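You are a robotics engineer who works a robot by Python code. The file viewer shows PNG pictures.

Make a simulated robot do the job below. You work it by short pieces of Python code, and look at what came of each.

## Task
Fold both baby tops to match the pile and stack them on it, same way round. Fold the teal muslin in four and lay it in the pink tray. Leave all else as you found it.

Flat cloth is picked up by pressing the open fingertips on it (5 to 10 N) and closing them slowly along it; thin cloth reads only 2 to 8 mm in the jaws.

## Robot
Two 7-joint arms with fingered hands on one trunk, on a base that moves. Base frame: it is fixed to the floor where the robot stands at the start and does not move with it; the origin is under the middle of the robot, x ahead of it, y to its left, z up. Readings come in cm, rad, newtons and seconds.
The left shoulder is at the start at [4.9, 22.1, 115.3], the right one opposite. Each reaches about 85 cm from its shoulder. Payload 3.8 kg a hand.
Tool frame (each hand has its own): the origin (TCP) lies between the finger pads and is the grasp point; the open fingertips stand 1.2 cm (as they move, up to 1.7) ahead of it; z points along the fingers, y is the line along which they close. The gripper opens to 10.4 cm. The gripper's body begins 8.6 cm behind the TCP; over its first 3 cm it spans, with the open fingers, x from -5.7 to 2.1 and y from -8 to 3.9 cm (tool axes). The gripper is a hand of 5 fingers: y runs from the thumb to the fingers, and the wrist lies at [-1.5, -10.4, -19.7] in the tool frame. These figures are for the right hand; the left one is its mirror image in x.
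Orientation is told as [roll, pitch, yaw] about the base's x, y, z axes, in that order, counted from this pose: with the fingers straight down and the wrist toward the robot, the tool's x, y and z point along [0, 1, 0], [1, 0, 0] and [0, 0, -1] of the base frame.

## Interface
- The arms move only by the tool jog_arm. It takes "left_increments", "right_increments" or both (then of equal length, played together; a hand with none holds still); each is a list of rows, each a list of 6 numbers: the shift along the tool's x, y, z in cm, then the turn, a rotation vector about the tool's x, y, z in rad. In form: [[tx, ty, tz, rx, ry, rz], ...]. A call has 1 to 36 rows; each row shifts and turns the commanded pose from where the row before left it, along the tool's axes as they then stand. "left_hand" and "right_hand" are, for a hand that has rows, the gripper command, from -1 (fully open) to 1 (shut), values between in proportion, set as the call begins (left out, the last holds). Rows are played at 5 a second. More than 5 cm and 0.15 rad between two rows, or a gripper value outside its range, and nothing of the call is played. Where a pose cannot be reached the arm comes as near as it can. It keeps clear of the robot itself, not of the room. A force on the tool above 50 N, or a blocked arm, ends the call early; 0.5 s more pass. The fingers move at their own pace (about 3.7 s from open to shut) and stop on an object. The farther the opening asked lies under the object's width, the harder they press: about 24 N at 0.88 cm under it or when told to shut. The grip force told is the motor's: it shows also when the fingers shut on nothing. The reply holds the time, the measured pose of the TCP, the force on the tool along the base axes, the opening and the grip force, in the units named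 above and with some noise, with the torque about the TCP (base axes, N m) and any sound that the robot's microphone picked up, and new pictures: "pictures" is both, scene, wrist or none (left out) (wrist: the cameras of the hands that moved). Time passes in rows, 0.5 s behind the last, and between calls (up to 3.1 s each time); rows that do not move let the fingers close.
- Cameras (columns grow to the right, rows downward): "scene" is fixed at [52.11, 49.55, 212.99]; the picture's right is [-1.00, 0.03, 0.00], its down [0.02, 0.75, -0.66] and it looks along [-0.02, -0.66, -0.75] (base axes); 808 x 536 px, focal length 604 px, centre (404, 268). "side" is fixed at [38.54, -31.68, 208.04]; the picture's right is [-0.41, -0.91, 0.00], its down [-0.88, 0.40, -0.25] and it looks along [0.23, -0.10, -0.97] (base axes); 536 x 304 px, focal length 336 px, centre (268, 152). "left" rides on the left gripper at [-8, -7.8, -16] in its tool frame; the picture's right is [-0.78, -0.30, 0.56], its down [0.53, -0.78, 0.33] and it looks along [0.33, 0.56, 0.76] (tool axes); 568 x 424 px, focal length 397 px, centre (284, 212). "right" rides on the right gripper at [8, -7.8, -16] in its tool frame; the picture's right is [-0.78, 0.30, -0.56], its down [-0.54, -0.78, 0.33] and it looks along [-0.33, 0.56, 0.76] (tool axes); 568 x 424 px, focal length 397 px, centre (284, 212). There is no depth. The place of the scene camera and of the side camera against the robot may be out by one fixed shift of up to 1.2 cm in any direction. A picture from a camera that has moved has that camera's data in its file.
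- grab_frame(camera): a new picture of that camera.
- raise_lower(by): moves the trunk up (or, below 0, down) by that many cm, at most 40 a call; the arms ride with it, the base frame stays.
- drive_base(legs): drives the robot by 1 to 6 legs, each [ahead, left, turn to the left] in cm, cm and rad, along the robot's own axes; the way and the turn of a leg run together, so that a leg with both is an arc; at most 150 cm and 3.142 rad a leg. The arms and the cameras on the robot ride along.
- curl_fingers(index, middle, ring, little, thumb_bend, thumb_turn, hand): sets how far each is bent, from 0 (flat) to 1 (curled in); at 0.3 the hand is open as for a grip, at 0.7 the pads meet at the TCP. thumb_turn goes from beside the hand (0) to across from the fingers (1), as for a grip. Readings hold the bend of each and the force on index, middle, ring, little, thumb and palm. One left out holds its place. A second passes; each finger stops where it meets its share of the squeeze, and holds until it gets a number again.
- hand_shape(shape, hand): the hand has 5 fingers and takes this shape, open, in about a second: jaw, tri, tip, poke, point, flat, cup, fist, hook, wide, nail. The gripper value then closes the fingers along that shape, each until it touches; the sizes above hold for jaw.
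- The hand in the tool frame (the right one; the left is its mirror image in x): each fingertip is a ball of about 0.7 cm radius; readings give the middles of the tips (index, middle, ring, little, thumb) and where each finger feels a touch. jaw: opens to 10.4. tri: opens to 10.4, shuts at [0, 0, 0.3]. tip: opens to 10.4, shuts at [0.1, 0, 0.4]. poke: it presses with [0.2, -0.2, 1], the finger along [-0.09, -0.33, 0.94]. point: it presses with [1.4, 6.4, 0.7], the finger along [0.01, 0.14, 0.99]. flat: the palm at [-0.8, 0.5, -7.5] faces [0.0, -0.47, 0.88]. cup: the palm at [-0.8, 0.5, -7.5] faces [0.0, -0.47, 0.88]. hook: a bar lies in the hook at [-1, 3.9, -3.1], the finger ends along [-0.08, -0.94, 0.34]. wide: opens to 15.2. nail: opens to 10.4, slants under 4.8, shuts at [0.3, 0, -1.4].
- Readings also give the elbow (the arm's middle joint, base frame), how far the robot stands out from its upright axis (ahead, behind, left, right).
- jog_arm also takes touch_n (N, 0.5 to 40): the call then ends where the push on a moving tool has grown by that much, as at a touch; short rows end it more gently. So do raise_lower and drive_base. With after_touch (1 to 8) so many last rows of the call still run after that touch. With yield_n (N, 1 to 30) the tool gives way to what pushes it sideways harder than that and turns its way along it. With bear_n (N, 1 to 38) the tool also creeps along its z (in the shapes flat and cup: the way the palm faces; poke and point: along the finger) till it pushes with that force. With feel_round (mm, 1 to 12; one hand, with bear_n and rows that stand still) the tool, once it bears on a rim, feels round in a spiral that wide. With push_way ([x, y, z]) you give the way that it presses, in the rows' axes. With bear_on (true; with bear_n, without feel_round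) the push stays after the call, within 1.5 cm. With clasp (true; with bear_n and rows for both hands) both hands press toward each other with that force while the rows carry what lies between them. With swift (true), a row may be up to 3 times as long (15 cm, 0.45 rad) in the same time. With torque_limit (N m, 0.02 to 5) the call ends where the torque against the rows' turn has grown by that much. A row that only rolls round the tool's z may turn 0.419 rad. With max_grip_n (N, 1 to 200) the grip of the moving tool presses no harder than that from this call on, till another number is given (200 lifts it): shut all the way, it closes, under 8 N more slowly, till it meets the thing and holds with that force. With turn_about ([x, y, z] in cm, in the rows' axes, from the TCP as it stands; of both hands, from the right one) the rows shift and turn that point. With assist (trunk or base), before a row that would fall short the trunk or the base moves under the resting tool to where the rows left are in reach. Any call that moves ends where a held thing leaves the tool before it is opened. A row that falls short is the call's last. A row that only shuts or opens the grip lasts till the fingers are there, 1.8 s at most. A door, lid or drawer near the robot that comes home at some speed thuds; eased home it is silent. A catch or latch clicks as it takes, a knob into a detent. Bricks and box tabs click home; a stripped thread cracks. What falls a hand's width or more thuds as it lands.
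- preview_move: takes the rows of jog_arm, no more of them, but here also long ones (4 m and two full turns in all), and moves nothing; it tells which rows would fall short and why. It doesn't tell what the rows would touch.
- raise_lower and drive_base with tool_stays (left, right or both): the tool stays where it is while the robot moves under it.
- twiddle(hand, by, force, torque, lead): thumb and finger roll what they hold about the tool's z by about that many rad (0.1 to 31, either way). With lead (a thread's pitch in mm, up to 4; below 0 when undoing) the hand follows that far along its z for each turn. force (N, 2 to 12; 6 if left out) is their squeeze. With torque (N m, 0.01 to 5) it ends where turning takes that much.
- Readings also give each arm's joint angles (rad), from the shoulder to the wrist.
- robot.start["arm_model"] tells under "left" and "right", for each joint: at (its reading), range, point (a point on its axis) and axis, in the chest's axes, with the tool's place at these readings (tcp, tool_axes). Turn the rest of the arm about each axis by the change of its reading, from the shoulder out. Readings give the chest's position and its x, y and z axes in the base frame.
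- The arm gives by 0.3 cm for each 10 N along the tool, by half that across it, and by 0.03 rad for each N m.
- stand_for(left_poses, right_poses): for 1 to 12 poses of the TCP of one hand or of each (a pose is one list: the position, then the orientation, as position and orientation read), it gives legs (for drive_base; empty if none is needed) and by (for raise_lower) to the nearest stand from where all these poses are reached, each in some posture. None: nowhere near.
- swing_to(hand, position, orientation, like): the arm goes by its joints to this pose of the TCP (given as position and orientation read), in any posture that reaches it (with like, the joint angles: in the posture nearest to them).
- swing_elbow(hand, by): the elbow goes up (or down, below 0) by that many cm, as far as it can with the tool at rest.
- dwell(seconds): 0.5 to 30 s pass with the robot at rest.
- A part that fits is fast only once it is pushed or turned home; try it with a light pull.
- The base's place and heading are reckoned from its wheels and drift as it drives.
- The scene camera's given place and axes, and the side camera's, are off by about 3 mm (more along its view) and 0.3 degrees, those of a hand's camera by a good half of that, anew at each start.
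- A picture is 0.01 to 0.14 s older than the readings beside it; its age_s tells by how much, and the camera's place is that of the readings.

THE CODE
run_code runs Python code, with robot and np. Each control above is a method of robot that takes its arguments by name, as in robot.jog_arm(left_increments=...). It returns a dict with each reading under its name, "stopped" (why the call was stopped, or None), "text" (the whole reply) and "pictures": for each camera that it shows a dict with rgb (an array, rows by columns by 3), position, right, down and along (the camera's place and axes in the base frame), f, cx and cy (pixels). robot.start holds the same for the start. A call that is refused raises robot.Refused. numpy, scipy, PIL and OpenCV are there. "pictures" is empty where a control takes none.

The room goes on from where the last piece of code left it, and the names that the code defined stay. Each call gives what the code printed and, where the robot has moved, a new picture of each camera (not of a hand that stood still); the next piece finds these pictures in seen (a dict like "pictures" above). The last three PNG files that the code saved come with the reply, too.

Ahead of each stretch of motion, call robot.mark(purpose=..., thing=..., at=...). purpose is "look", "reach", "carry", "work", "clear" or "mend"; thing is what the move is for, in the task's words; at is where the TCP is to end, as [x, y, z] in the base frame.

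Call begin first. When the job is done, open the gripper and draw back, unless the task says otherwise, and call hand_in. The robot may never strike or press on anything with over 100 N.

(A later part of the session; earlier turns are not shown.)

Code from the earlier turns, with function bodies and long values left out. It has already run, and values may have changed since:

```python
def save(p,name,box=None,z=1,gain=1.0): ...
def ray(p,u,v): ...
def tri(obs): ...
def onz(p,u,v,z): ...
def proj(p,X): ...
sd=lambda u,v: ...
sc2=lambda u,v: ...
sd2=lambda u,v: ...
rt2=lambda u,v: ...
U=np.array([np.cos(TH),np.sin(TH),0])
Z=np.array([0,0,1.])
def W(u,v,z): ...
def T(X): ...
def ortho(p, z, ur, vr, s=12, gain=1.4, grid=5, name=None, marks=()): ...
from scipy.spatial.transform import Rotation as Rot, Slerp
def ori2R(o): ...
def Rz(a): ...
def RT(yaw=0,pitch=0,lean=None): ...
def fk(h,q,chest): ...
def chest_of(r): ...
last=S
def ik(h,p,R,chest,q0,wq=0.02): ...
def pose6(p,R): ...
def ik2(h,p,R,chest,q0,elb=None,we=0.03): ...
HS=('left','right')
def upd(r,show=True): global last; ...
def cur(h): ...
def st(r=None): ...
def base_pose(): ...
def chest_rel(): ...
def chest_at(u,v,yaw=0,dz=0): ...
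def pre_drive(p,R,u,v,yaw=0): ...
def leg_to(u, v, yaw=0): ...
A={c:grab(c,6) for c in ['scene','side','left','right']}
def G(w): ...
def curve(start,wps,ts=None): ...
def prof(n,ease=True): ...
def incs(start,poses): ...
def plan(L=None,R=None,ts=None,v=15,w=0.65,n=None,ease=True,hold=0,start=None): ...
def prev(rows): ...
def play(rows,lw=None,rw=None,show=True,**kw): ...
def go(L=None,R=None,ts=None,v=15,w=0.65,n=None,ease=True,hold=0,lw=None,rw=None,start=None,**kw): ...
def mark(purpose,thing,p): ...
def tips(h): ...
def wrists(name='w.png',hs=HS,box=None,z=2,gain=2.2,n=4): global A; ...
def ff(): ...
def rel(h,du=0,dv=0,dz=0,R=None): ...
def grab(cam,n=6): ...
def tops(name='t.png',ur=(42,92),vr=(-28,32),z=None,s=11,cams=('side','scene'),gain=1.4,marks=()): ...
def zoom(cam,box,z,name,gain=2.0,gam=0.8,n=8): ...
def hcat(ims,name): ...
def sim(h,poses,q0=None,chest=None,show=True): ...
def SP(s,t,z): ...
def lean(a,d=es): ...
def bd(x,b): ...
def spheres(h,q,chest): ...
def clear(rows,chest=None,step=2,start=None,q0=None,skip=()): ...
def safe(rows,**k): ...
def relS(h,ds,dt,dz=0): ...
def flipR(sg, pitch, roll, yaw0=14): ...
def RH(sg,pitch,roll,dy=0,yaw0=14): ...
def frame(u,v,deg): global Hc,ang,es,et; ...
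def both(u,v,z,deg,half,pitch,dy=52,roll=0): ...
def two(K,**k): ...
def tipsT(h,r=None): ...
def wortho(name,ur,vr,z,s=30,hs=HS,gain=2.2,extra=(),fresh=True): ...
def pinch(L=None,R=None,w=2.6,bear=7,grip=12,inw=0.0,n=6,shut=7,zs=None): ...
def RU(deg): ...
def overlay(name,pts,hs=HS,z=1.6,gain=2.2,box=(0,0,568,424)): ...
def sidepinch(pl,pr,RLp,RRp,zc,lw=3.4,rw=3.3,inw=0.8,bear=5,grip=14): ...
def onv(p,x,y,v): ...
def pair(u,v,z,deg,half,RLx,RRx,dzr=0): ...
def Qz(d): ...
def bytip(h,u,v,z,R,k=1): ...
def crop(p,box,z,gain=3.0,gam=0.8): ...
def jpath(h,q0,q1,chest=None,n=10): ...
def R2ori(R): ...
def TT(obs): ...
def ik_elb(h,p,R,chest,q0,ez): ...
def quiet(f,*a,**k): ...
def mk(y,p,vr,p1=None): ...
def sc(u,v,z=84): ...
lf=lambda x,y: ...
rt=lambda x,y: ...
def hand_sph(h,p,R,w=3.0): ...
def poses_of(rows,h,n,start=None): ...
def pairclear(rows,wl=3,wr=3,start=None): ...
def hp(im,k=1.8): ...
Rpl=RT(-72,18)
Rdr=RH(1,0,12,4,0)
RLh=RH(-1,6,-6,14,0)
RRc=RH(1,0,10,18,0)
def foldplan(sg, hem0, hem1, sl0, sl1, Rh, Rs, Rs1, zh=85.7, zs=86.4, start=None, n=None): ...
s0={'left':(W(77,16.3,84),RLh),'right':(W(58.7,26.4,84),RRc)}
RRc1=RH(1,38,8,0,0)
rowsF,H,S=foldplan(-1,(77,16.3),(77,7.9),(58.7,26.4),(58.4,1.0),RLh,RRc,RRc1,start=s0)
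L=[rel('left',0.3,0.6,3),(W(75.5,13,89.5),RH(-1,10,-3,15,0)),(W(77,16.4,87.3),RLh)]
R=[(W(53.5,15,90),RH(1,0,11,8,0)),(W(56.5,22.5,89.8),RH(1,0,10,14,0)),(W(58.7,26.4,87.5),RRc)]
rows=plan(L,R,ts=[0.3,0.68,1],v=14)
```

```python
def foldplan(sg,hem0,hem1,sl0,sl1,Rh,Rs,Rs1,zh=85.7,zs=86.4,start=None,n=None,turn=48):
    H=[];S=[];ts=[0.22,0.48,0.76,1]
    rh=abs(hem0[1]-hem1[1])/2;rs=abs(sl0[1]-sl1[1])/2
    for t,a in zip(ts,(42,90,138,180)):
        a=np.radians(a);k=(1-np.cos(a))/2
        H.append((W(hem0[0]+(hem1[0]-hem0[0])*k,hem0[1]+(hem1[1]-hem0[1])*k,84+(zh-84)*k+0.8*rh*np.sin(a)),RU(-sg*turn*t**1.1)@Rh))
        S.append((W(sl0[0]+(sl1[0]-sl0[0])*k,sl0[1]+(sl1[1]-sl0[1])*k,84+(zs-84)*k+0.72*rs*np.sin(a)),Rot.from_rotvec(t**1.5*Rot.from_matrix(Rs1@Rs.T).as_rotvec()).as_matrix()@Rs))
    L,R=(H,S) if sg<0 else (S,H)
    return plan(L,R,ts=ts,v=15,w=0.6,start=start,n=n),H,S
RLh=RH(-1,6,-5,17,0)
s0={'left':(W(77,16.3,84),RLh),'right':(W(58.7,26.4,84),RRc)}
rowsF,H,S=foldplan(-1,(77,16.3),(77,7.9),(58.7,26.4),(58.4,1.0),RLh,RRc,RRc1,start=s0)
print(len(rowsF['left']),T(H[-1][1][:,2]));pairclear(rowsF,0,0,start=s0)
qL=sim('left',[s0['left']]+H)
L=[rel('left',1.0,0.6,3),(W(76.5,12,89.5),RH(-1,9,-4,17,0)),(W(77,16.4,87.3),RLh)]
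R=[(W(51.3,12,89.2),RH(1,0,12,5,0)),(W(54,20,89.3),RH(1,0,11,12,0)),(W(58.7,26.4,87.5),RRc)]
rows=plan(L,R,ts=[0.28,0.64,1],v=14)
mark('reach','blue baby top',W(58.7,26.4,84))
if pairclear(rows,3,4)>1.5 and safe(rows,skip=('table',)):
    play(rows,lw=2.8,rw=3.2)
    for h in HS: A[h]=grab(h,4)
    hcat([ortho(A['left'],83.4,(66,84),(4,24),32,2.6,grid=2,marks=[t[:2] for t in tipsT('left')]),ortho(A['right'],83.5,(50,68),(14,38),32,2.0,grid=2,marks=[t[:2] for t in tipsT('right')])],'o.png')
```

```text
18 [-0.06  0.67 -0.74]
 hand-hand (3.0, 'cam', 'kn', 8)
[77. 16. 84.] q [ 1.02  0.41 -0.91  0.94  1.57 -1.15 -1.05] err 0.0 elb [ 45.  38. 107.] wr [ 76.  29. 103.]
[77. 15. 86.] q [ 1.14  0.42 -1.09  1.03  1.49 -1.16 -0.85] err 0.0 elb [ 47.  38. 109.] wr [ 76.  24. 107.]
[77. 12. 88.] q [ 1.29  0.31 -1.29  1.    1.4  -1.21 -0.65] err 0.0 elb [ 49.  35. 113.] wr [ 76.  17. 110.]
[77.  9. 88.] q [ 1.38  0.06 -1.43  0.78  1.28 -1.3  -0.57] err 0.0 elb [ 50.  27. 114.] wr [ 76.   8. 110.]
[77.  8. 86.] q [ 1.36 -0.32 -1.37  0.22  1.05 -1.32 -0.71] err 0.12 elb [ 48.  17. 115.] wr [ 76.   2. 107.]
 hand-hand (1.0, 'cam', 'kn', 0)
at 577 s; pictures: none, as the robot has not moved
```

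```python
def RV(deg): return Rot.from_rotvec(np.radians(deg)*np.cross(-Z,U)).as_matrix()   # >0: fingers forward
def foldplan(sg,hem0,hem1,sl0,sl1,Rh,Rs,Rs1,zh=85.7,zs=86.4,start=None,n=None,turn=44,lean=13):
    H=[];S=[];ts=[0.22,0.48,0.76,1]
    rh=abs(hem0[1]-hem1[1])/2;rs=abs(sl0[1]-sl1[1])/2
    for t,a in zip(ts,(42,90,138,180)):
        a=np.radians(a);k=(1-np.cos(a))/2
        H.append((W(hem0[0]+(hem1[0]-hem0[0])*k,hem0[1]+(hem1[1]-hem0[1])*k,84+(zh-84)*k+0.8*rh*np.sin(a)),RV(lean*t**2.5)@RU(-sg*turn*t**1.3)@Rh))
        S.append((W(sl0[0]+(sl1[0]-sl0[0])*k,sl0[1]+(sl1[1]-sl0[1])*k,84+(zs-84)*k+0.72*rs*np.sin(a)),Rot.from_rotvec(t**1.5*Rot.from_matrix(Rs1@Rs.T).as_rotvec()).as_matrix()@Rs))
    L,R=(H,S) if sg<0 else (S,H)
    return plan(L,R,ts=ts,v=15,w=0.6,start=start,n=n),H,S
rowsF,H,S=foldplan(-1,(77,16.3),(77,7.9),(58.7,26.4),(58.4,1.0),RLh,RRc,RRc1,start=s0)
pairclear(rowsF,0,0,start=s0);qL=sim('left',H[-2:])
R=[(W(50.8,11.5,89.0),RH(1,0,13,5,0)),(W(53.5,20,89.3),RH(1,0,11,12,0)),(W(58.7,26.4,87.5),RRc)]
rows=plan(L,R,ts=[0.28,0.64,1],v=14)
for k in (1,2,3,5): pairclear({h:rows[h][k:] for h in HS},3,4,start={h:poses_of(rows,h,k)[-1] for h in HS})
if pairclear(rows,3,4)>0.9 and safe(rows,skip=('table',)):
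    play(rows,lw=2.8,rw=3.2)
    for h in HS: A[h]=grab(h,4)
    hcat([ortho(A['left'],83.4,(66,84),(4,24),32,2.6,grid=2,marks=[t[:2] for t in tipsT('left')]),ortho(A['right'],83.5,(50,68),(14,38),32,2.0,grid=2,marks=[t[:2] for t in tipsT('right')])],'o.png')
```

```text
hand-hand (2.2, 'cam', 'kn', 9)
[77.  9. 88.] q [ 1.32  0.21 -1.39  1.04  1.19 -1.2  -0.46] err 0.0 elb [ 49.  32. 113.] wr [ 74.  10. 110.]
[77.  8. 86.] q [ 1.3   0.07 -1.47  0.97  0.92 -1.27 -0.31] err 0.0 elb [ 49.  28. 112.] wr [ 71.   4. 107.]
 hand-hand (1.6, 'cam', 'kn', 0)
 hand-hand (2.4, 'cam', 'kn', 0)
 hand-hand (3.4, 'cam', 'kn', 0)
 hand-hand (4.9, 'cam', 'palm', 9)
 hand-hand (1.0, 'cam', 'kn', 0)
 clearance left {} ikerr 0.0
 clearance right {} ikerr 0.0
preview 15 rows: every row is in reach
left fingertips at the last pose, as now bent (base frame): [[78.3, 0.0, 86.7], [80.0, 0.2, 86.6], [81.7, 0.4, 86.8], [83.3, 0.4, 87.9], [78.3, 4.6, 86.4]]
right fingertips at the last pose, as now bent (base frame): [[63.6, 18.5, 87.2], [65.1, 17.7, 87.4], [66.6, 17.0, 88.1], [67.7, 16.4, 89.5], [61.0, 12.5, 87.0]]
t 580.9 stopped None
  L uvz [76.96 16.5  86.88] rpy [ -5.  -5. -73.] F [ 0.1 -0.2  0.4] w 2.73 g 0.1 elb [ 46.  40. 110.] q [ 1.14  0.5  -1.14  1.02  1.76 -1.09 -0.99]
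  R uvz [58.81 26.41 87.39] rpy [-10.  -3.  72.] F [-0.2  0.  -0.6] w 3.19 g 0.1 elb [ 43. -15. 102.] q [ 0.85  0.06 -1.23  1.6   0.59 -1.1   0.01]
  TEXT: ["left joints allow a turn about the tool's z of: [0.349, -2.967]", "right joints allow a turn about the tool's z of: [1.222, -1.571]", 'stops so far: 1']
at 581 s; pictures: scene, right, left, side, o.png
```

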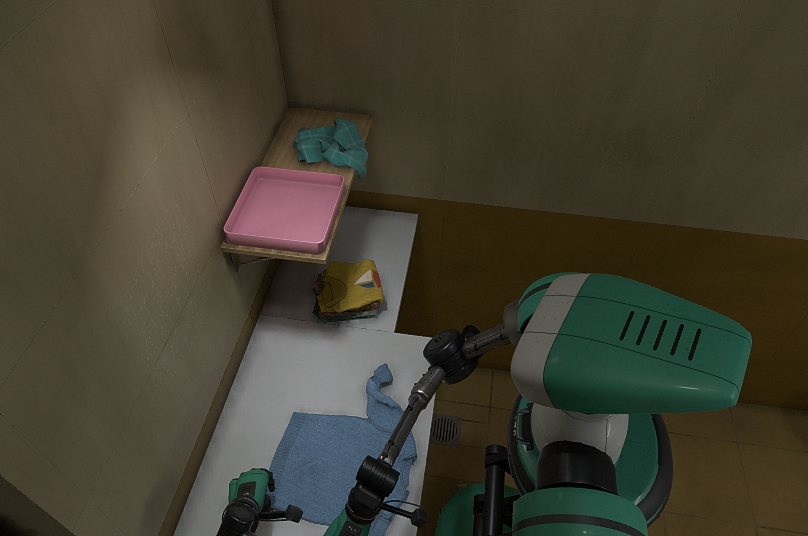

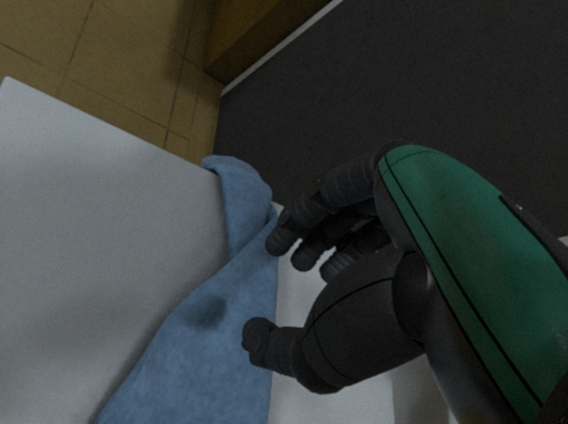

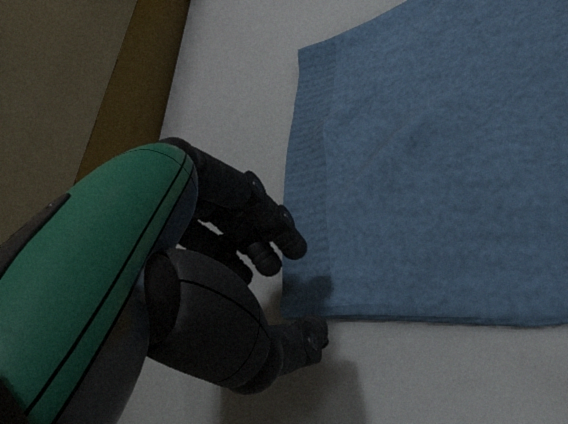

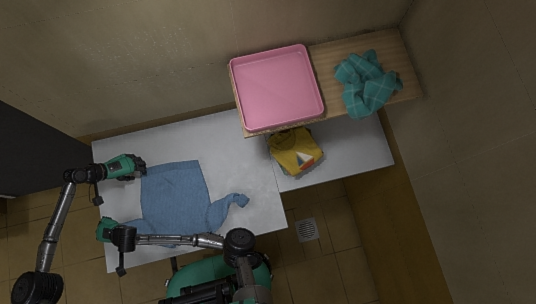

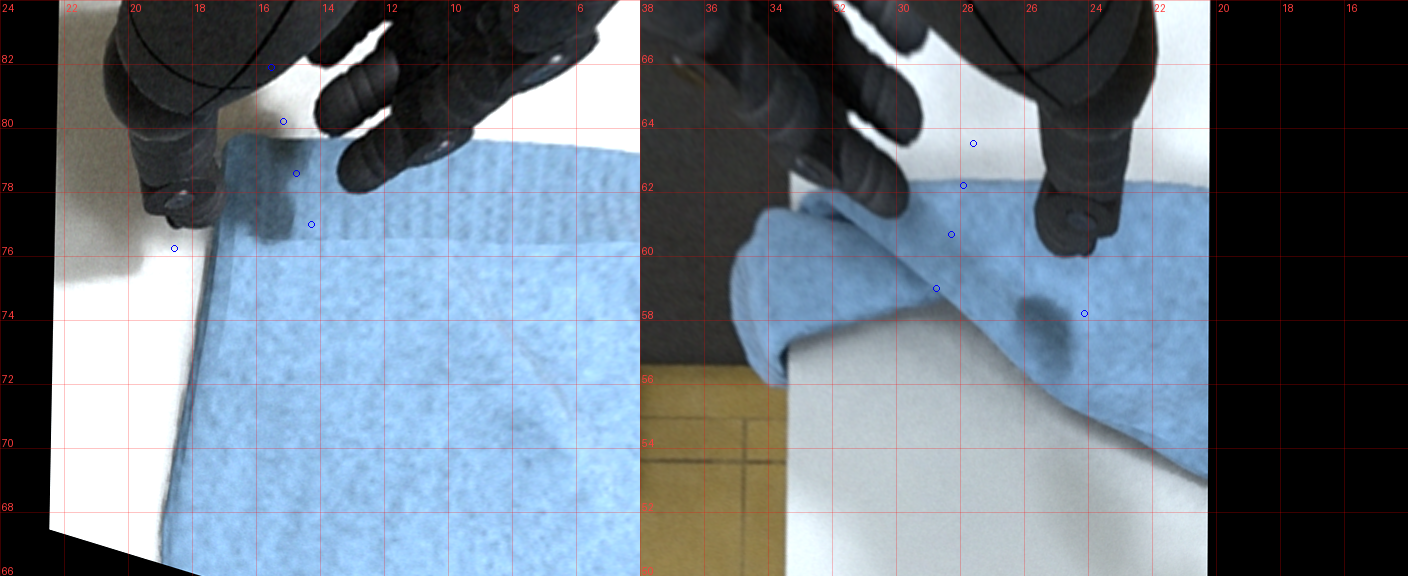

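```python
def pinch2(L,R,lw,rw,inl,inr,bear=6,grip=13,n=4,shut=8):
    r=play(plan([L],[R],n=n,hold=3),bear_n=bear,show=False,lw=lw,rw=rw)
    if r['stopped']: print('stopped',r['stopped']);return r
    print('contact',{h:(T(cur(h)[0]),last[h+'_grip_width']) for h in HS})
    rr={h:[[0,(d/4 if 1<=i<=4 else 0),0,0,0,0] for i in range(shut)] for h,d in (('left',inl),('right',inr))}
    r=play(rr,bear_n=bear,max_grip_n=grip,lw=0,rw=0)
    print(last['left_fingertips'],last['right_fingertips']);return r
pinch2((W(76.6,16.3,84.4),RLh),(W(59.3,26.3,84.4),RRc),2.2,3.2,1.2,-1.6,n=5)
a=T(cur('left')[0]);b=T(cur('right')[0])
rowsF,H,S=foldplan(-1,a[:2],(76.9,9.7),b[:2],(58.6,2.9),RLh,RRc,RRc1,zh=85.3,zs=86.3)
print(len(rowsF['left']))
mark('work','blue baby top',S[-1][0])
ok=pairclear(rowsF,0,0)>1 and safe(rowsF,skip=('table',))
if ok:
    play({h:rowsF[h][:5] for h in HS})
    print(last['left_fingertips'],last['right_fingertips'])
    wrists('w.png',box=(0,0,568,424),z=1.4,gain=2.4,n=3)
```

```text
contact {'left': (array([76.57, 16.14, 83.78]), 2.23), 'right': (array([59.32, 26.44, 84.3 ]), 3.22)}
t 586.3 stopped None
  L uvz [76.88 14.99 83.84] rpy [ -5.  -5. -73.] F [0.  1.8 5.1] w 0.0 g 13.0 elb [ 46.  38. 108.] q [ 1.1   0.43 -1.13  0.94  1.74 -1.05 -1.04]
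  R uvz [58.77 25.   84.39] rpy [-10.  -4.  72.] F [1.1 1.3 6.5] w 0.0 g 13.3 elb [ 42. -16. 101.] q [ 0.8   0.11 -1.24  1.59  0.57 -1.02 -0.02]
  TEXT: ["left joints allow a turn about the tool's z of: [0.349, -2.793]", "right joints allow a turn about the tool's z of: [1.222, -1.571]", 'stops so far: 1']
[[-0.68, 0.23, 0.4], [1.04, 0.3, 0.36], [2.64, -0.03, 0.03], [4.29, 0.15, -1.19], [-0.01, -0.28, 0.39]] [[0.53, 0.61, 0.38], [-0.99, 0.35, 0.54], [-2.76, 0.05, 0.03], [-4.32, 0.15, -1.2], [-0.02, -0.78, 0.24]]
16
 hand-hand (1.8, 'cam', 'kn', 7)
 clearance left {} ikerr 0.0
 clearance right {} ikerr 0.0
preview 16 rows: every row is in reach
left fingertips at the last pose, as now bent (base frame): [[76.9, -4.4, 84.3], [78.6, -4.2, 84.9], [79.9, -4.0, 85.9], [81.2, -4.7, 87.4], [77.4, -3.9, 84.9]]
right fingertips at the last pose, as now bent (base frame): [[57.7, -7.1, 85.9], [59.3, -7.5, 86.0], [60.8, -8.4, 86.3], [62.1, -9.3, 87.6], [58.2, -8.4, 85.3]]
t 588.0 stopped None
  L uvz [76.91 14.13 85.59] rpy [ -2.   3. -73.] F [0.1 0.1 0. ] w 0.0 g 12.7 elb [ 47.  38. 110.] q [ 1.18  0.43 -1.22  1.03  1.59 -1.07 -0.85]
  R uvz [58.86 20.9  90.06] rpy [-8. -8. 75.] F [-0.2  0.3 -0.9] w 0.0 g 12.9 elb [ 42. -21. 101.] q [ 0.82  0.28 -1.14  1.82  0.73 -1.05 -0.09]
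  TEXT: ["left joints allow a turn about the tool's z of: [0.349, -2.618]", "right joints allow a turn about the tool's z of: [1.571, -2.443]", 'stops so far: 1']
[[-0.68, 0.23, 0.4], [1.09, 0.33, 0.43], [2.64, -0.03, 0.03], [4.29, 0.15, -1.19], [-0.01, -0.28, 0.39]] [[0.53, 0.61, 0.38], [-0.99, 0.35, 0.54], [-2.76, 0.05, 0.03], [-4.32, 0.15, -1.2], [-0.02, -0.78, 0.24]]
at 588 s; pictures: scene, right, left, side, w.png
```

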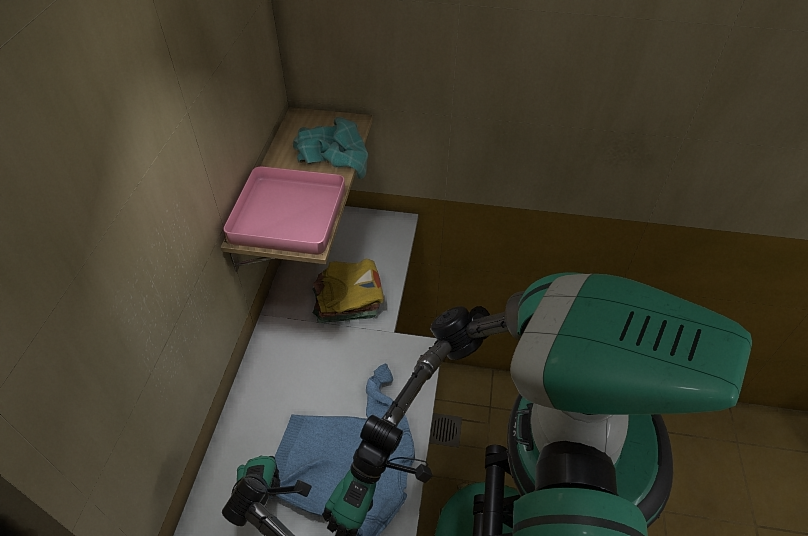

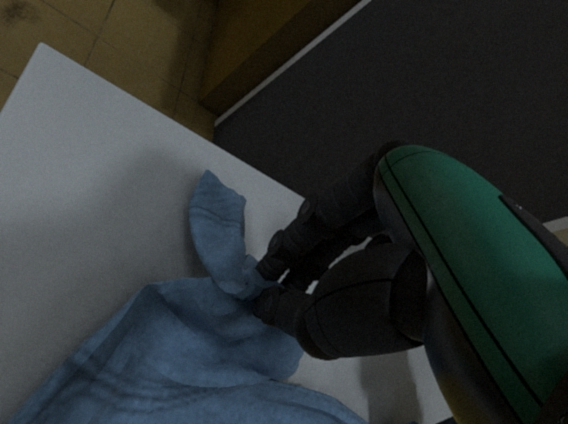

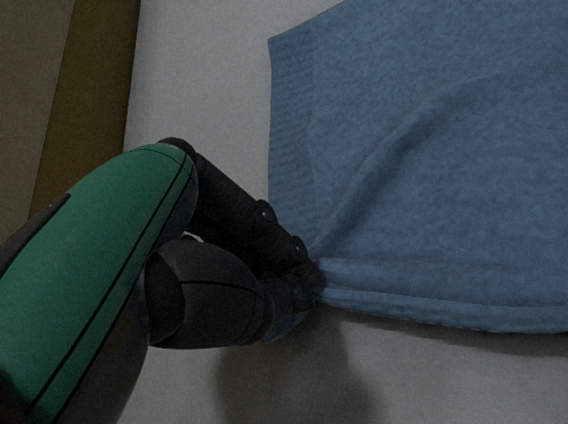

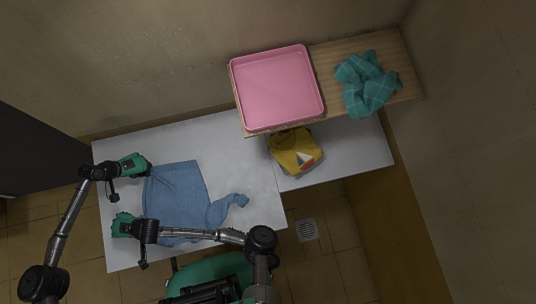

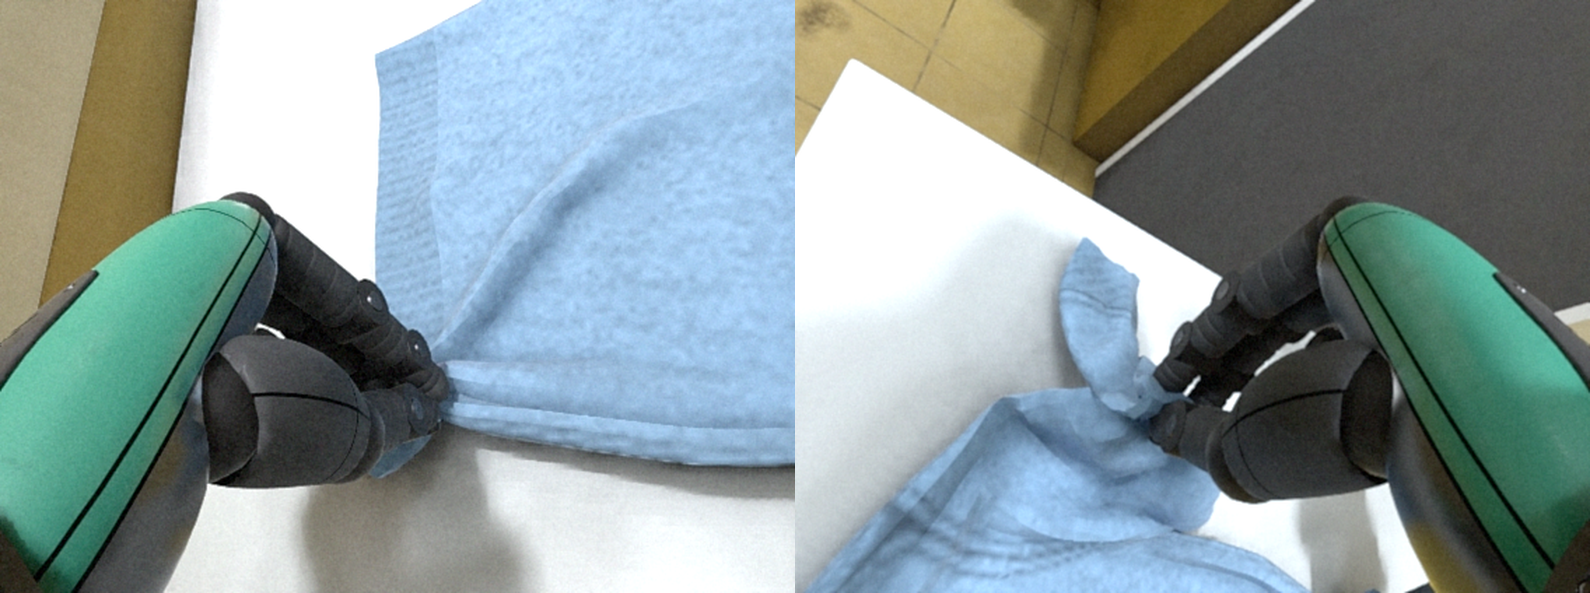

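```python
play({h:rowsF[h][5:] for h in HS})
print(last['left_fingertips'],last['right_fingertips'])
wrists('w.png',box=(0,0,568,424),z=1.4,gain=2.4,n=3)
tops('t.png',ur=(44,86),vr=(-22,28),s=15,z=83.8,gain=1.8)
```

```text
t 590.8 stopped None
  L uvz [76.95  9.67 84.95] rpy [ 24.  31. -60.] F [0.5 0.8 0.2] w 0.0 g 13.1 elb [ 50.  29. 114.] q [ 1.37  0.13 -1.61  1.03  1.03 -1.2  -0.27]
  R uvz [58.66  2.66 85.93] rpy [-10. -37.  96.] F [-0.1  0.  -0.8] w 0.0 g 12.8 elb [ 31. -34. 100.] q [ 0.38  0.74 -0.7   1.69  2.08 -0.94 -1.64]
  TEXT: ["left joints allow a turn about the tool's z of: [0.524, -1.222]", "right joints allow a turn about the tool's z of: [0.698, -2.269]", 'stops so far: 1']
[[-0.69, 0.38, 0.4], [1.1, 0.23, 0.41], [2.64, -0.03, 0.03], [4.29, 0.15, -1.19], [-0.01, -0.28, 0.39]] [[0.53, 0.61, 0.38], [-1.0, 0.44, 0.5], [-2.76, 0.05, 0.03], [-4.32, 0.15, -1.2], [-0.02, -0.78, 0.24]]
at 591 s; pictures: scene, right, left, side, w.png, t.png
```

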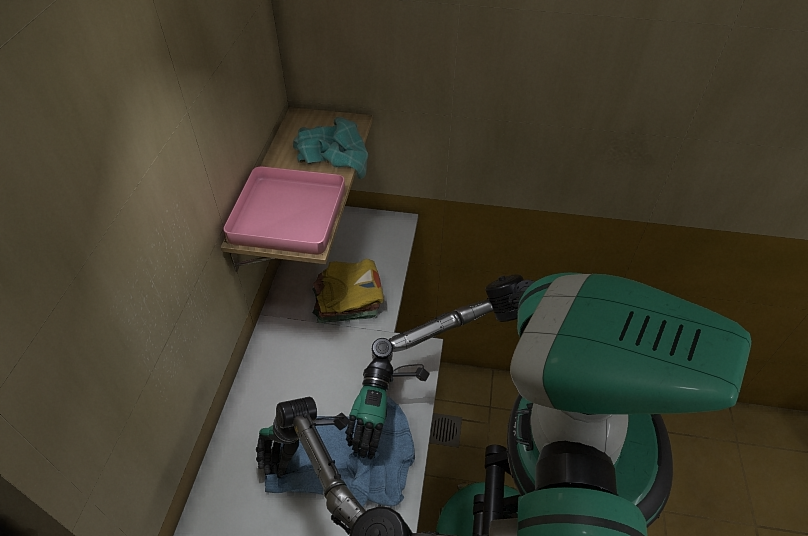

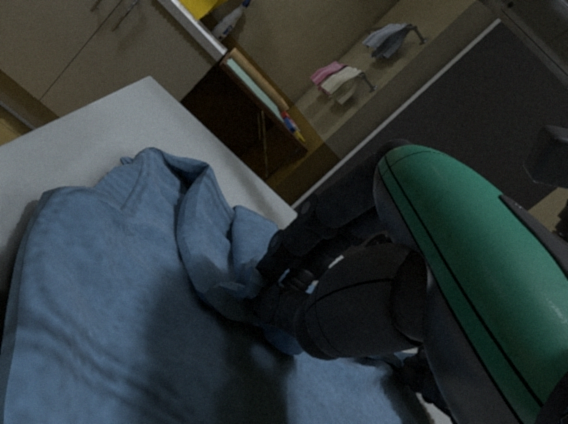

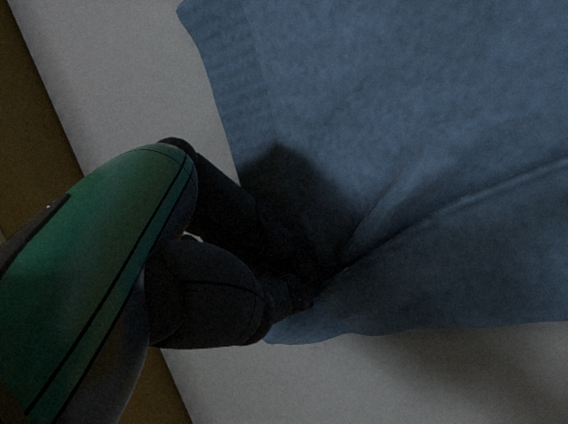

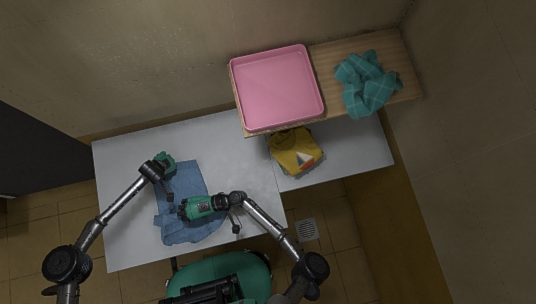

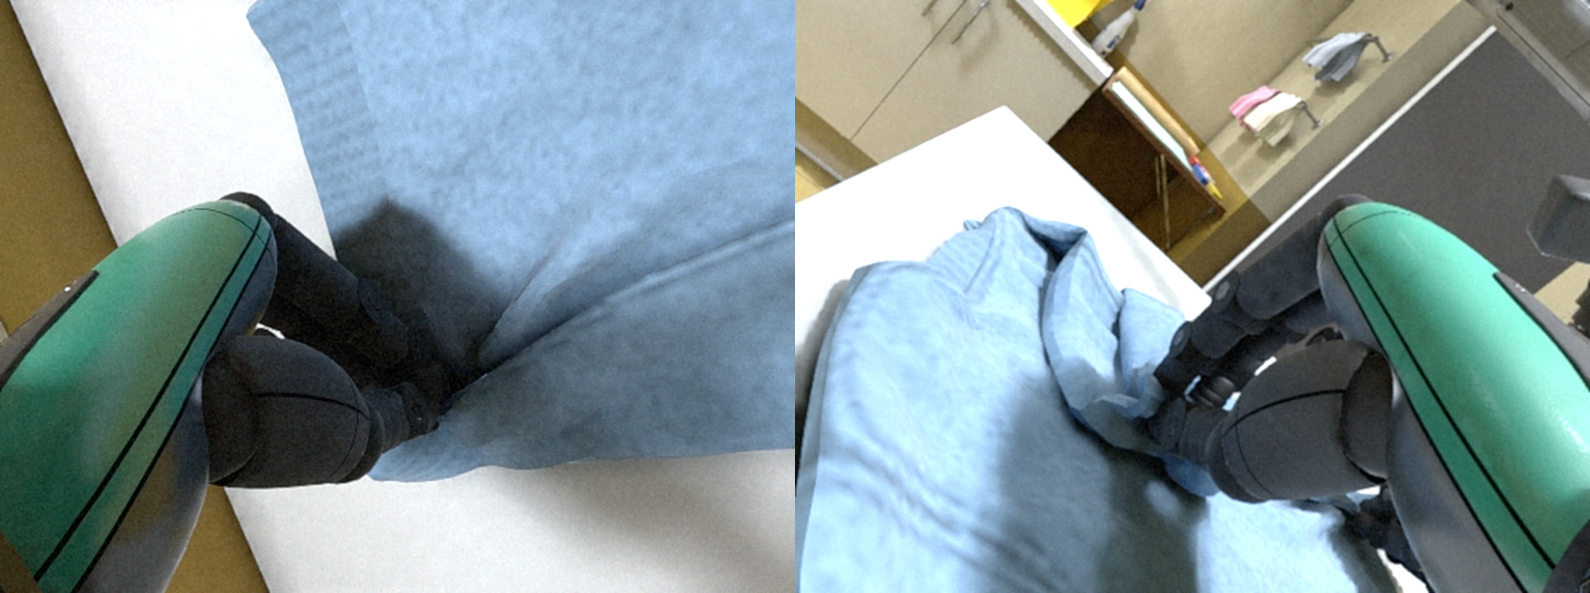

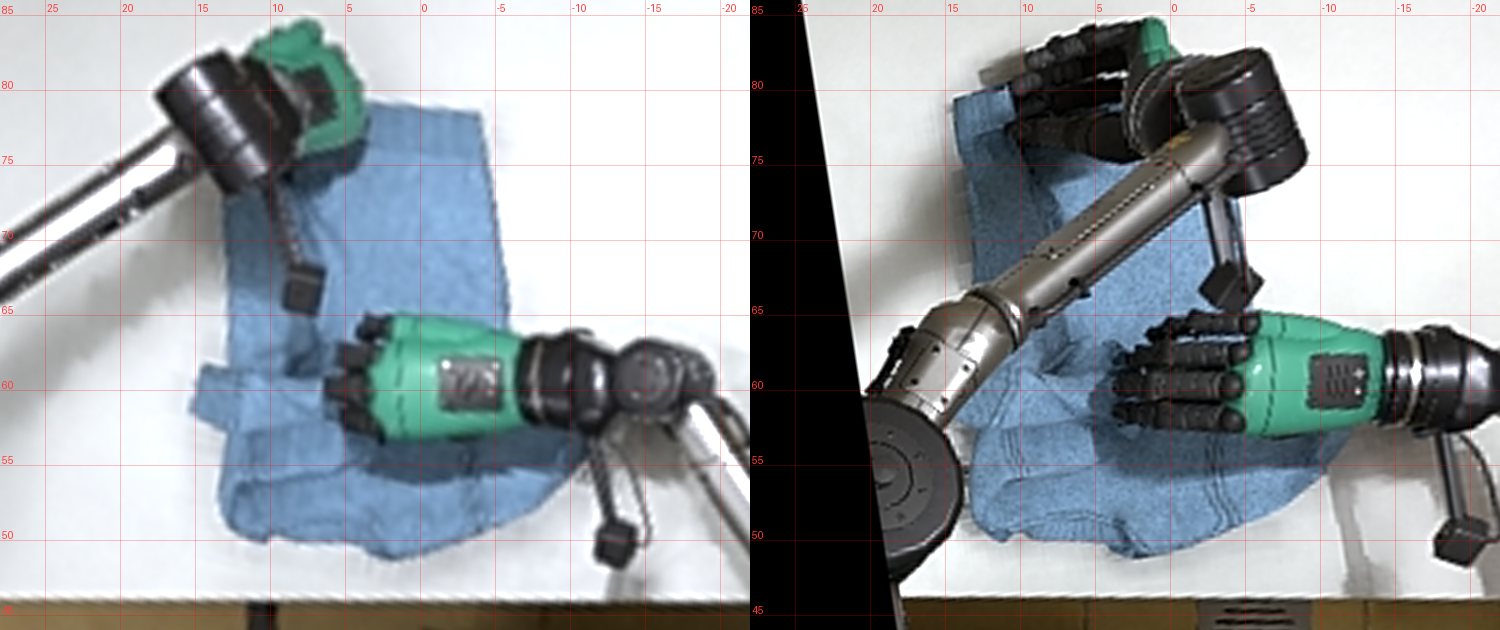

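```python
play(plan([rel('left',0,-1.5,0.1)],None,n=3),show=False)
mark('clear','blue baby top',W(58.6,-3,88))
rows=plan([rel('left',0,-0.8,0.9),rel('left',0,-4,1.9)],[rel('right',0,-0.8,0.8),rel('right',0,-4,1.6)],ts=[0.5,1],n=8)
if pairclear(rows,2.6,2.6)>0.8 and safe(rows,skip=('table',)):
    play(rows,lw=2.6,rw=2.6,show=False)
    RLc_=RT(-66,12);RRh=RH(1,6,-5,17,-2)
    L=[(W(77,4.5,91),RV(10)@RU(30)@RLh),(W(70,15,92),RT(-66,-3)),(W(60,17.5,89.5),RLc_)]
    R=[(W(59,-5.5,91),RH(1,30,6,4,0)),(W(66,-10,91.5),RH(1,16,0,12,0)),(W(74,-7,89.5),RRh)]
    rows=plan(L,R,ts=[0.27,0.65,1],v=16)
    mark('reach','blue baby top',W(59.5,14,85))
    if pairclear(rows,2.6,2.6)>1 and safe(rows,skip=('table',)):
        play(rows)
    wrists('w.png',box=(0,0,568,424),z=1.4,gain=2.4,n=3)
    tops('t.png',ur=(44,86),vr=(-22,28),s=15,z=83.8,gain=1.8)
```

```text
hand-hand (2.3, 'cam', 'kn', 0)
 clearance left {} ikerr 0.0
 clearance right {} ikerr 0.0
preview 8 rows: every row is in reach
left fingertips at the last pose, as now bent (base frame): [[76.0, -9.9, 86.2], [77.6, -9.6, 86.9], [79.0, -9.4, 87.9], [80.2, -10.1, 89.4], [76.4, -9.3, 86.9]]
right fingertips at the last pose, as now bent (base frame): [[57.0, -11.1, 87.5], [58.6, -11.4, 87.6], [60.1, -12.4, 87.9], [61.4, -13.3, 89.1], [57.5, -12.3, 86.8]]
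 hand-hand (2.8, 'cam', 'kn', 0)
 clearance left {} ikerr 0.0
 clearance right {'shelf': (np.float64(1.8), 'wrist', 14), 'strutL3': (np.float64(3.8), 'wrist', 14)} ikerr 0.0
preview 17 rows: every row is in reach
left fingertips at the last pose, as now bent (base frame): [[62.0, 4.3, 89.7], [63.7, 4.7, 89.8], [65.2, 5.0, 90.1], [66.8, 5.4, 91.3], [61.6, 8.3, 88.9]]
right fingertips at the last pose, as now bent (base frame): [[72.0, -18.1, 89.3], [73.5, -19.0, 89.2], [74.9, -19.8, 89.5], [76.4, -20.4, 90.5], [70.5, -22.0, 89.1]]
t 598.7 stopped None
  L uvz [59.93 17.44 89.68] rpy [ -0. -12. -66.] F [0.4 0.1 0.5] w 2.73 g 0.0 elb [ 33.  54. 113.] q [ 0.9   1.16 -1.19  2.07  1.51 -0.62 -0.46]
  R uvz [73.98 -6.93 89.54] rpy [ 5. -5. 71.] F [ 0.1  0.  -0.5] w 2.73 g 0.1 elb [ 42. -31. 108.] q [ 0.99  0.64 -0.9   1.28  1.61 -1.19 -0.87]
  TEXT: ["left joints allow a turn about the tool's z of: [2.967, -2.094]", "right joints allow a turn about the tool's z of: [3.491, -0.873]", 'stops so far: 1']
at 599 s; pictures: scene, right, left, side, w.png, t.png
```

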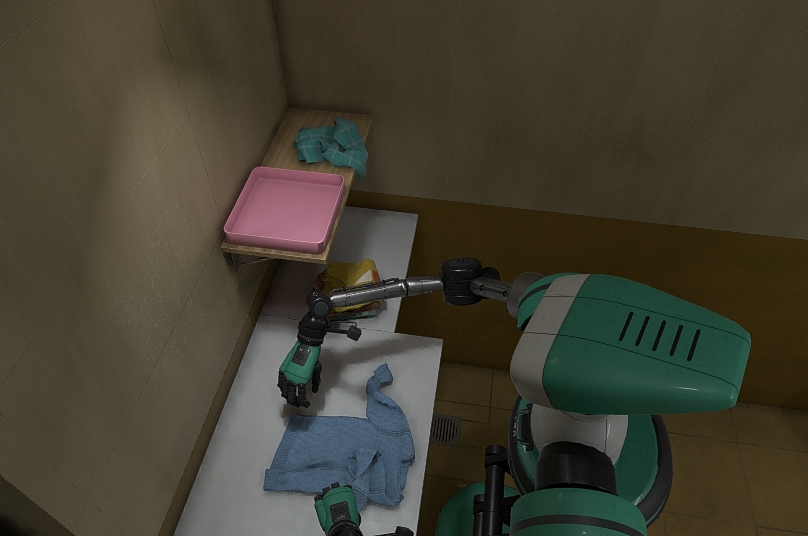

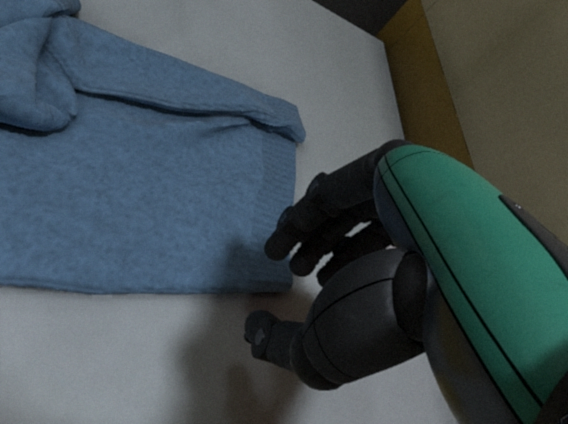

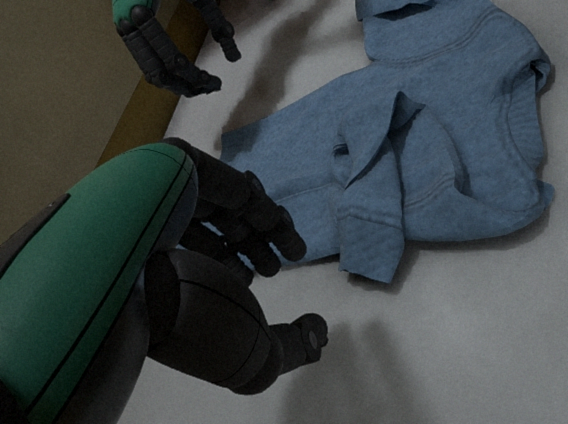

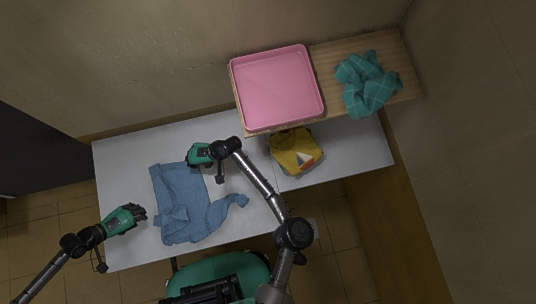

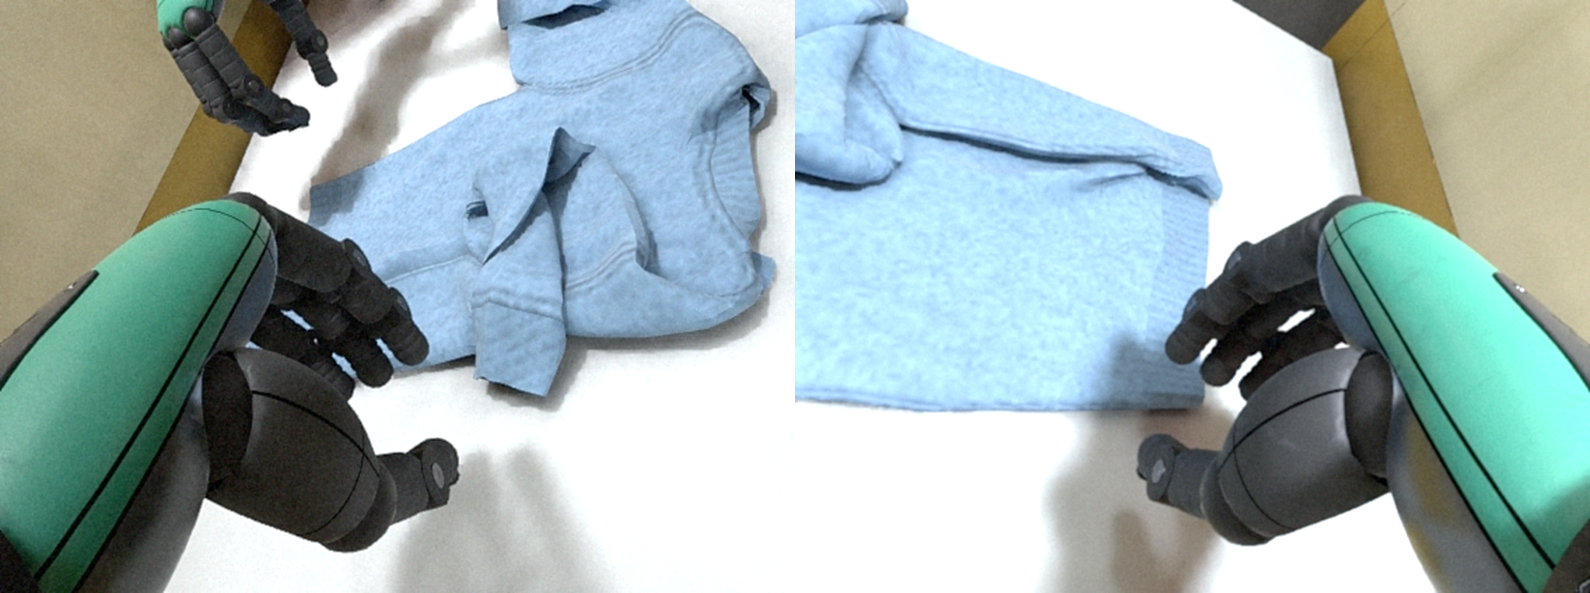

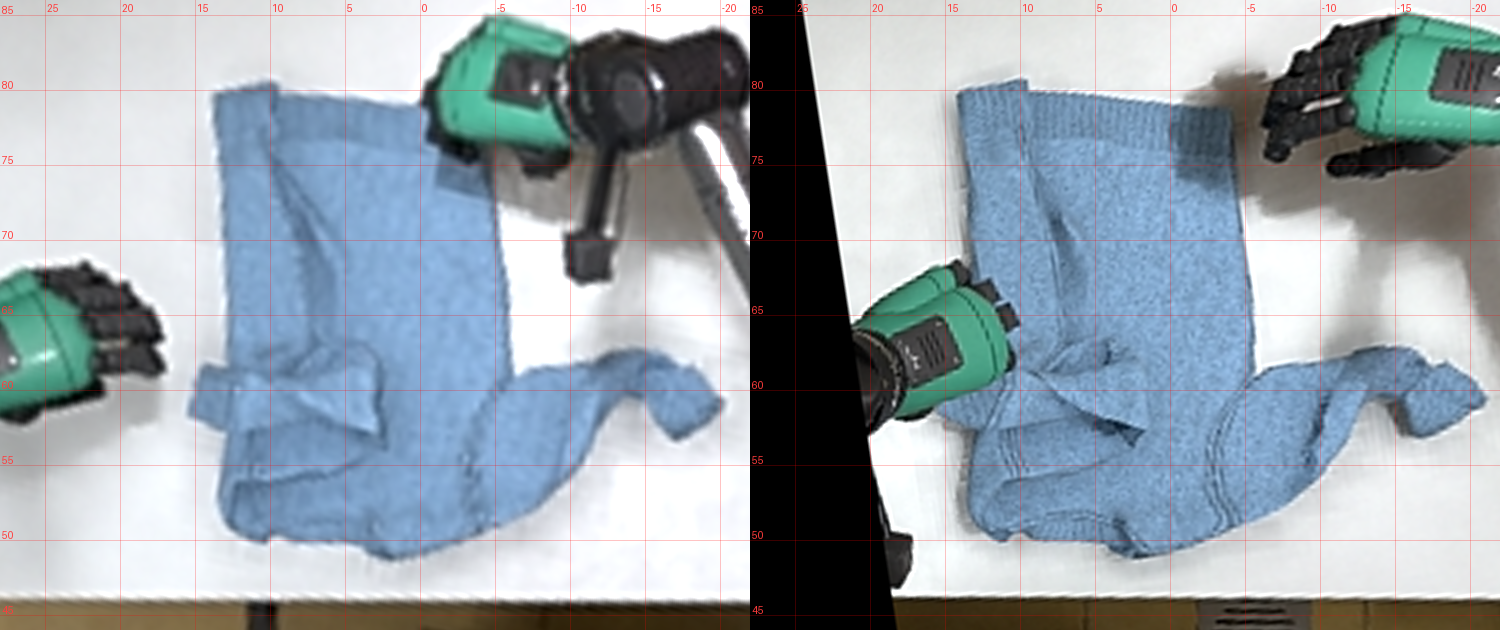

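```python
for c in('scene','side','left','right'): A[c]=grab(c,8)
def sd(u,v,z=83.8): return (A['side'],*proj(A['side'],W(u,v,z)))
print('cuff near',TT([(A['left'],390,283),sd(58.3,15.4)]),[T(onz(A['left'],390,283,z)).round(1) for z in(83.5,84,84.5)])
print('cuff far',TT([(A['left'],339,269),sd(61.6,14.6)]),[T(onz(A['left'],339,269,z)).round(1) for z in(83.5,84,84.5)])
hcat([hp(ortho(A['left'],84,(48,68),(-2,20),32,2.6,grid=2,marks=[t[:2] for t in tipsT('left')]),1.5),hp(ortho(A['scene'],83.8,(48,68),(-22,0),32,1.8,grid=2),1.5)],'o.png')
```

```text
cuff near (array([58.1, 15.3, 83.7]), [0.28, 0.28]) [array([57.9, 15.1, 83.5]), array([57.7, 15.3, 84. ]), array([57.4, 15.5, 84.5])]
cuff far (array([61.2, 14.3, 84.3]), [0.31, 0.31]) [array([61.5, 13.8, 83.5]), array([61.1, 14. , 84. ]), array([60.8, 14.3, 84.5])]
at 599 s; pictures: o.png
```

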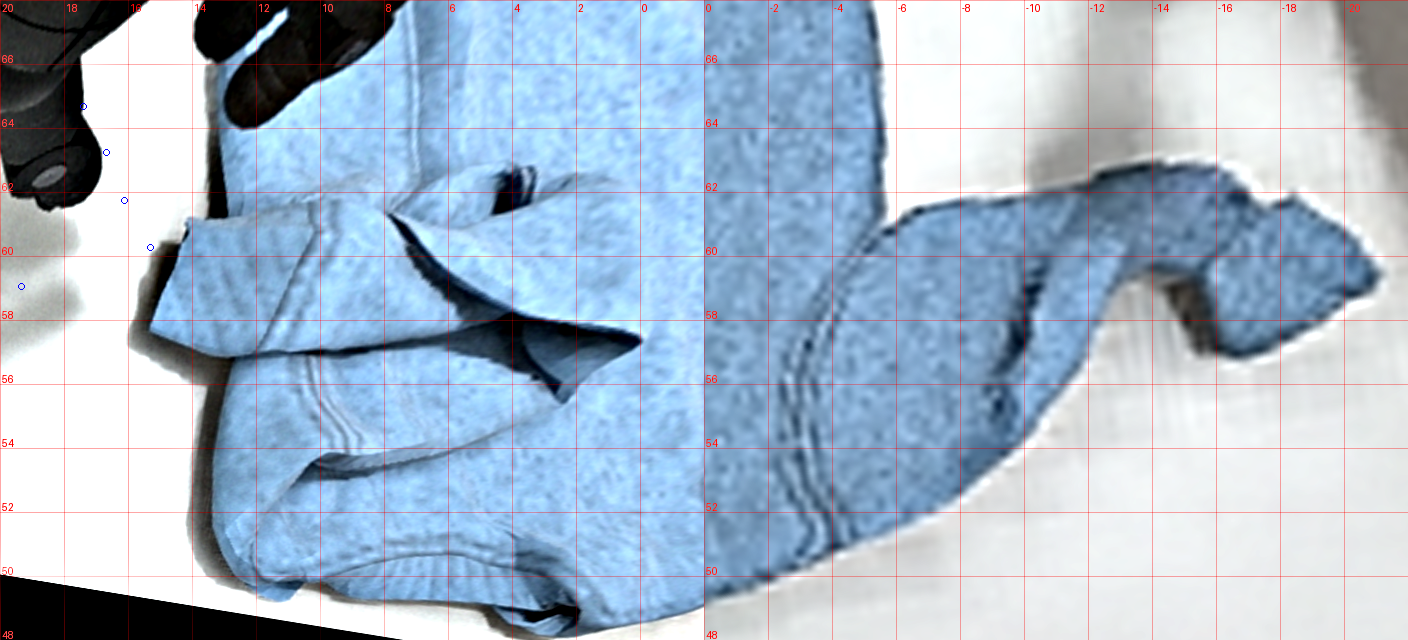

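```python
Rk=RT(-70,25)
play(plan([(W(59.4,15.2,86.8),RT(-69,21)),(W(59.2,14.4,85.0),Rk)],None,ts=[0.55,1],n=7,hold=1),lw=2.8,touch_n=5,show=False)
print(tipsT('left'),last['left_wrist_force'])
play({'left':[[0,(0.2 if 1<=i<=4 else 0),0,0,0,0] for i in range(8)]},lw=0,max_grip_n=10)
print(last['left_fingertips'])
mark('work','blue baby top',W(57.3,9.8,86.4))
play(plan([rel('left',-0.4,-1.2,1.3),(W(57.3,9.8,86.4),RT(-72,15))],None,ts=[0.4,1],n=7))
print(last['left_fingertips'])
crop(grab('left',4),(200,60,568,424),2.6,gain=2.6,gam=1).save('y.png')
tops('t.png',ur=(44,86),vr=(-22,28),s=15,z=83.8,gain=1.8)
```

```text
[array([59.24, 12.37, 85.43]), array([60.86, 13.12, 85.52]), array([62.38, 13.5 , 85.83]), array([63.75, 14.4 , 87.13]), array([58.57, 16.29, 83.77])] [0.2, -0.5, 0.2]
t 605.0 stopped None
  L uvz [59.46 13.75 85.24] rpy [  0. -25. -70.] F [ 0.  -0.4  0.6] w 0.0 g 10.4 elb [ 32.  53. 109.] q [ 0.68  1.06 -1.15  1.93  1.91 -0.43 -1.06]
  R uvz [74.01 -6.96 89.47] rpy [ 5. -5. 71.] F [ 0.1  0.2 -0.6] w 2.73 g 0.0 elb [ 42. -31. 108.] q [ 0.99  0.64 -0.9   1.28  1.61 -1.19 -0.87]
  TEXT: ["left joints allow a turn about the tool's z of: [2.967, -0.175]", 'stops so far: 1']
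[[-0.71, 0.22, 0.36], [1.08, 0.03, 0.39], [2.7, -0.06, 0.03], [4.27, 0.12, -1.18], [0.09, -0.36, 0.43]]
t 606.9 stopped None
  L uvz [57.33  9.78 86.46] rpy [ -0. -15. -72.] F [0.1 0.2 0.3] w 0.0 g 9.7 elb [ 36.  51. 110.] q [ 0.92  0.99 -1.35  2.04  1.36 -0.52 -0.4 ]
  R uvz [74.02 -6.96 89.45] rpy [ 5. -5. 71.] F [-0.1  0.2 -0.3] w 2.73 g 0.0 elb [ 42. -31. 108.] q [ 0.98  0.63 -0.9   1.27  1.61 -1.19 -0.87]
  TEXT: ["left joints allow a turn about the tool's z of: [3.142, 0.0]", 'stops so far: 1']
[[-0.64, 0.16, 0.33], [1.27, 0.0, 0.38], [2.69, -0.12, 0.06], [4.34, 0.09, -1.13], [0.19, -0.45, 0.42]]
at 607 s; pictures: scene, left, side, y.png, t.png
```

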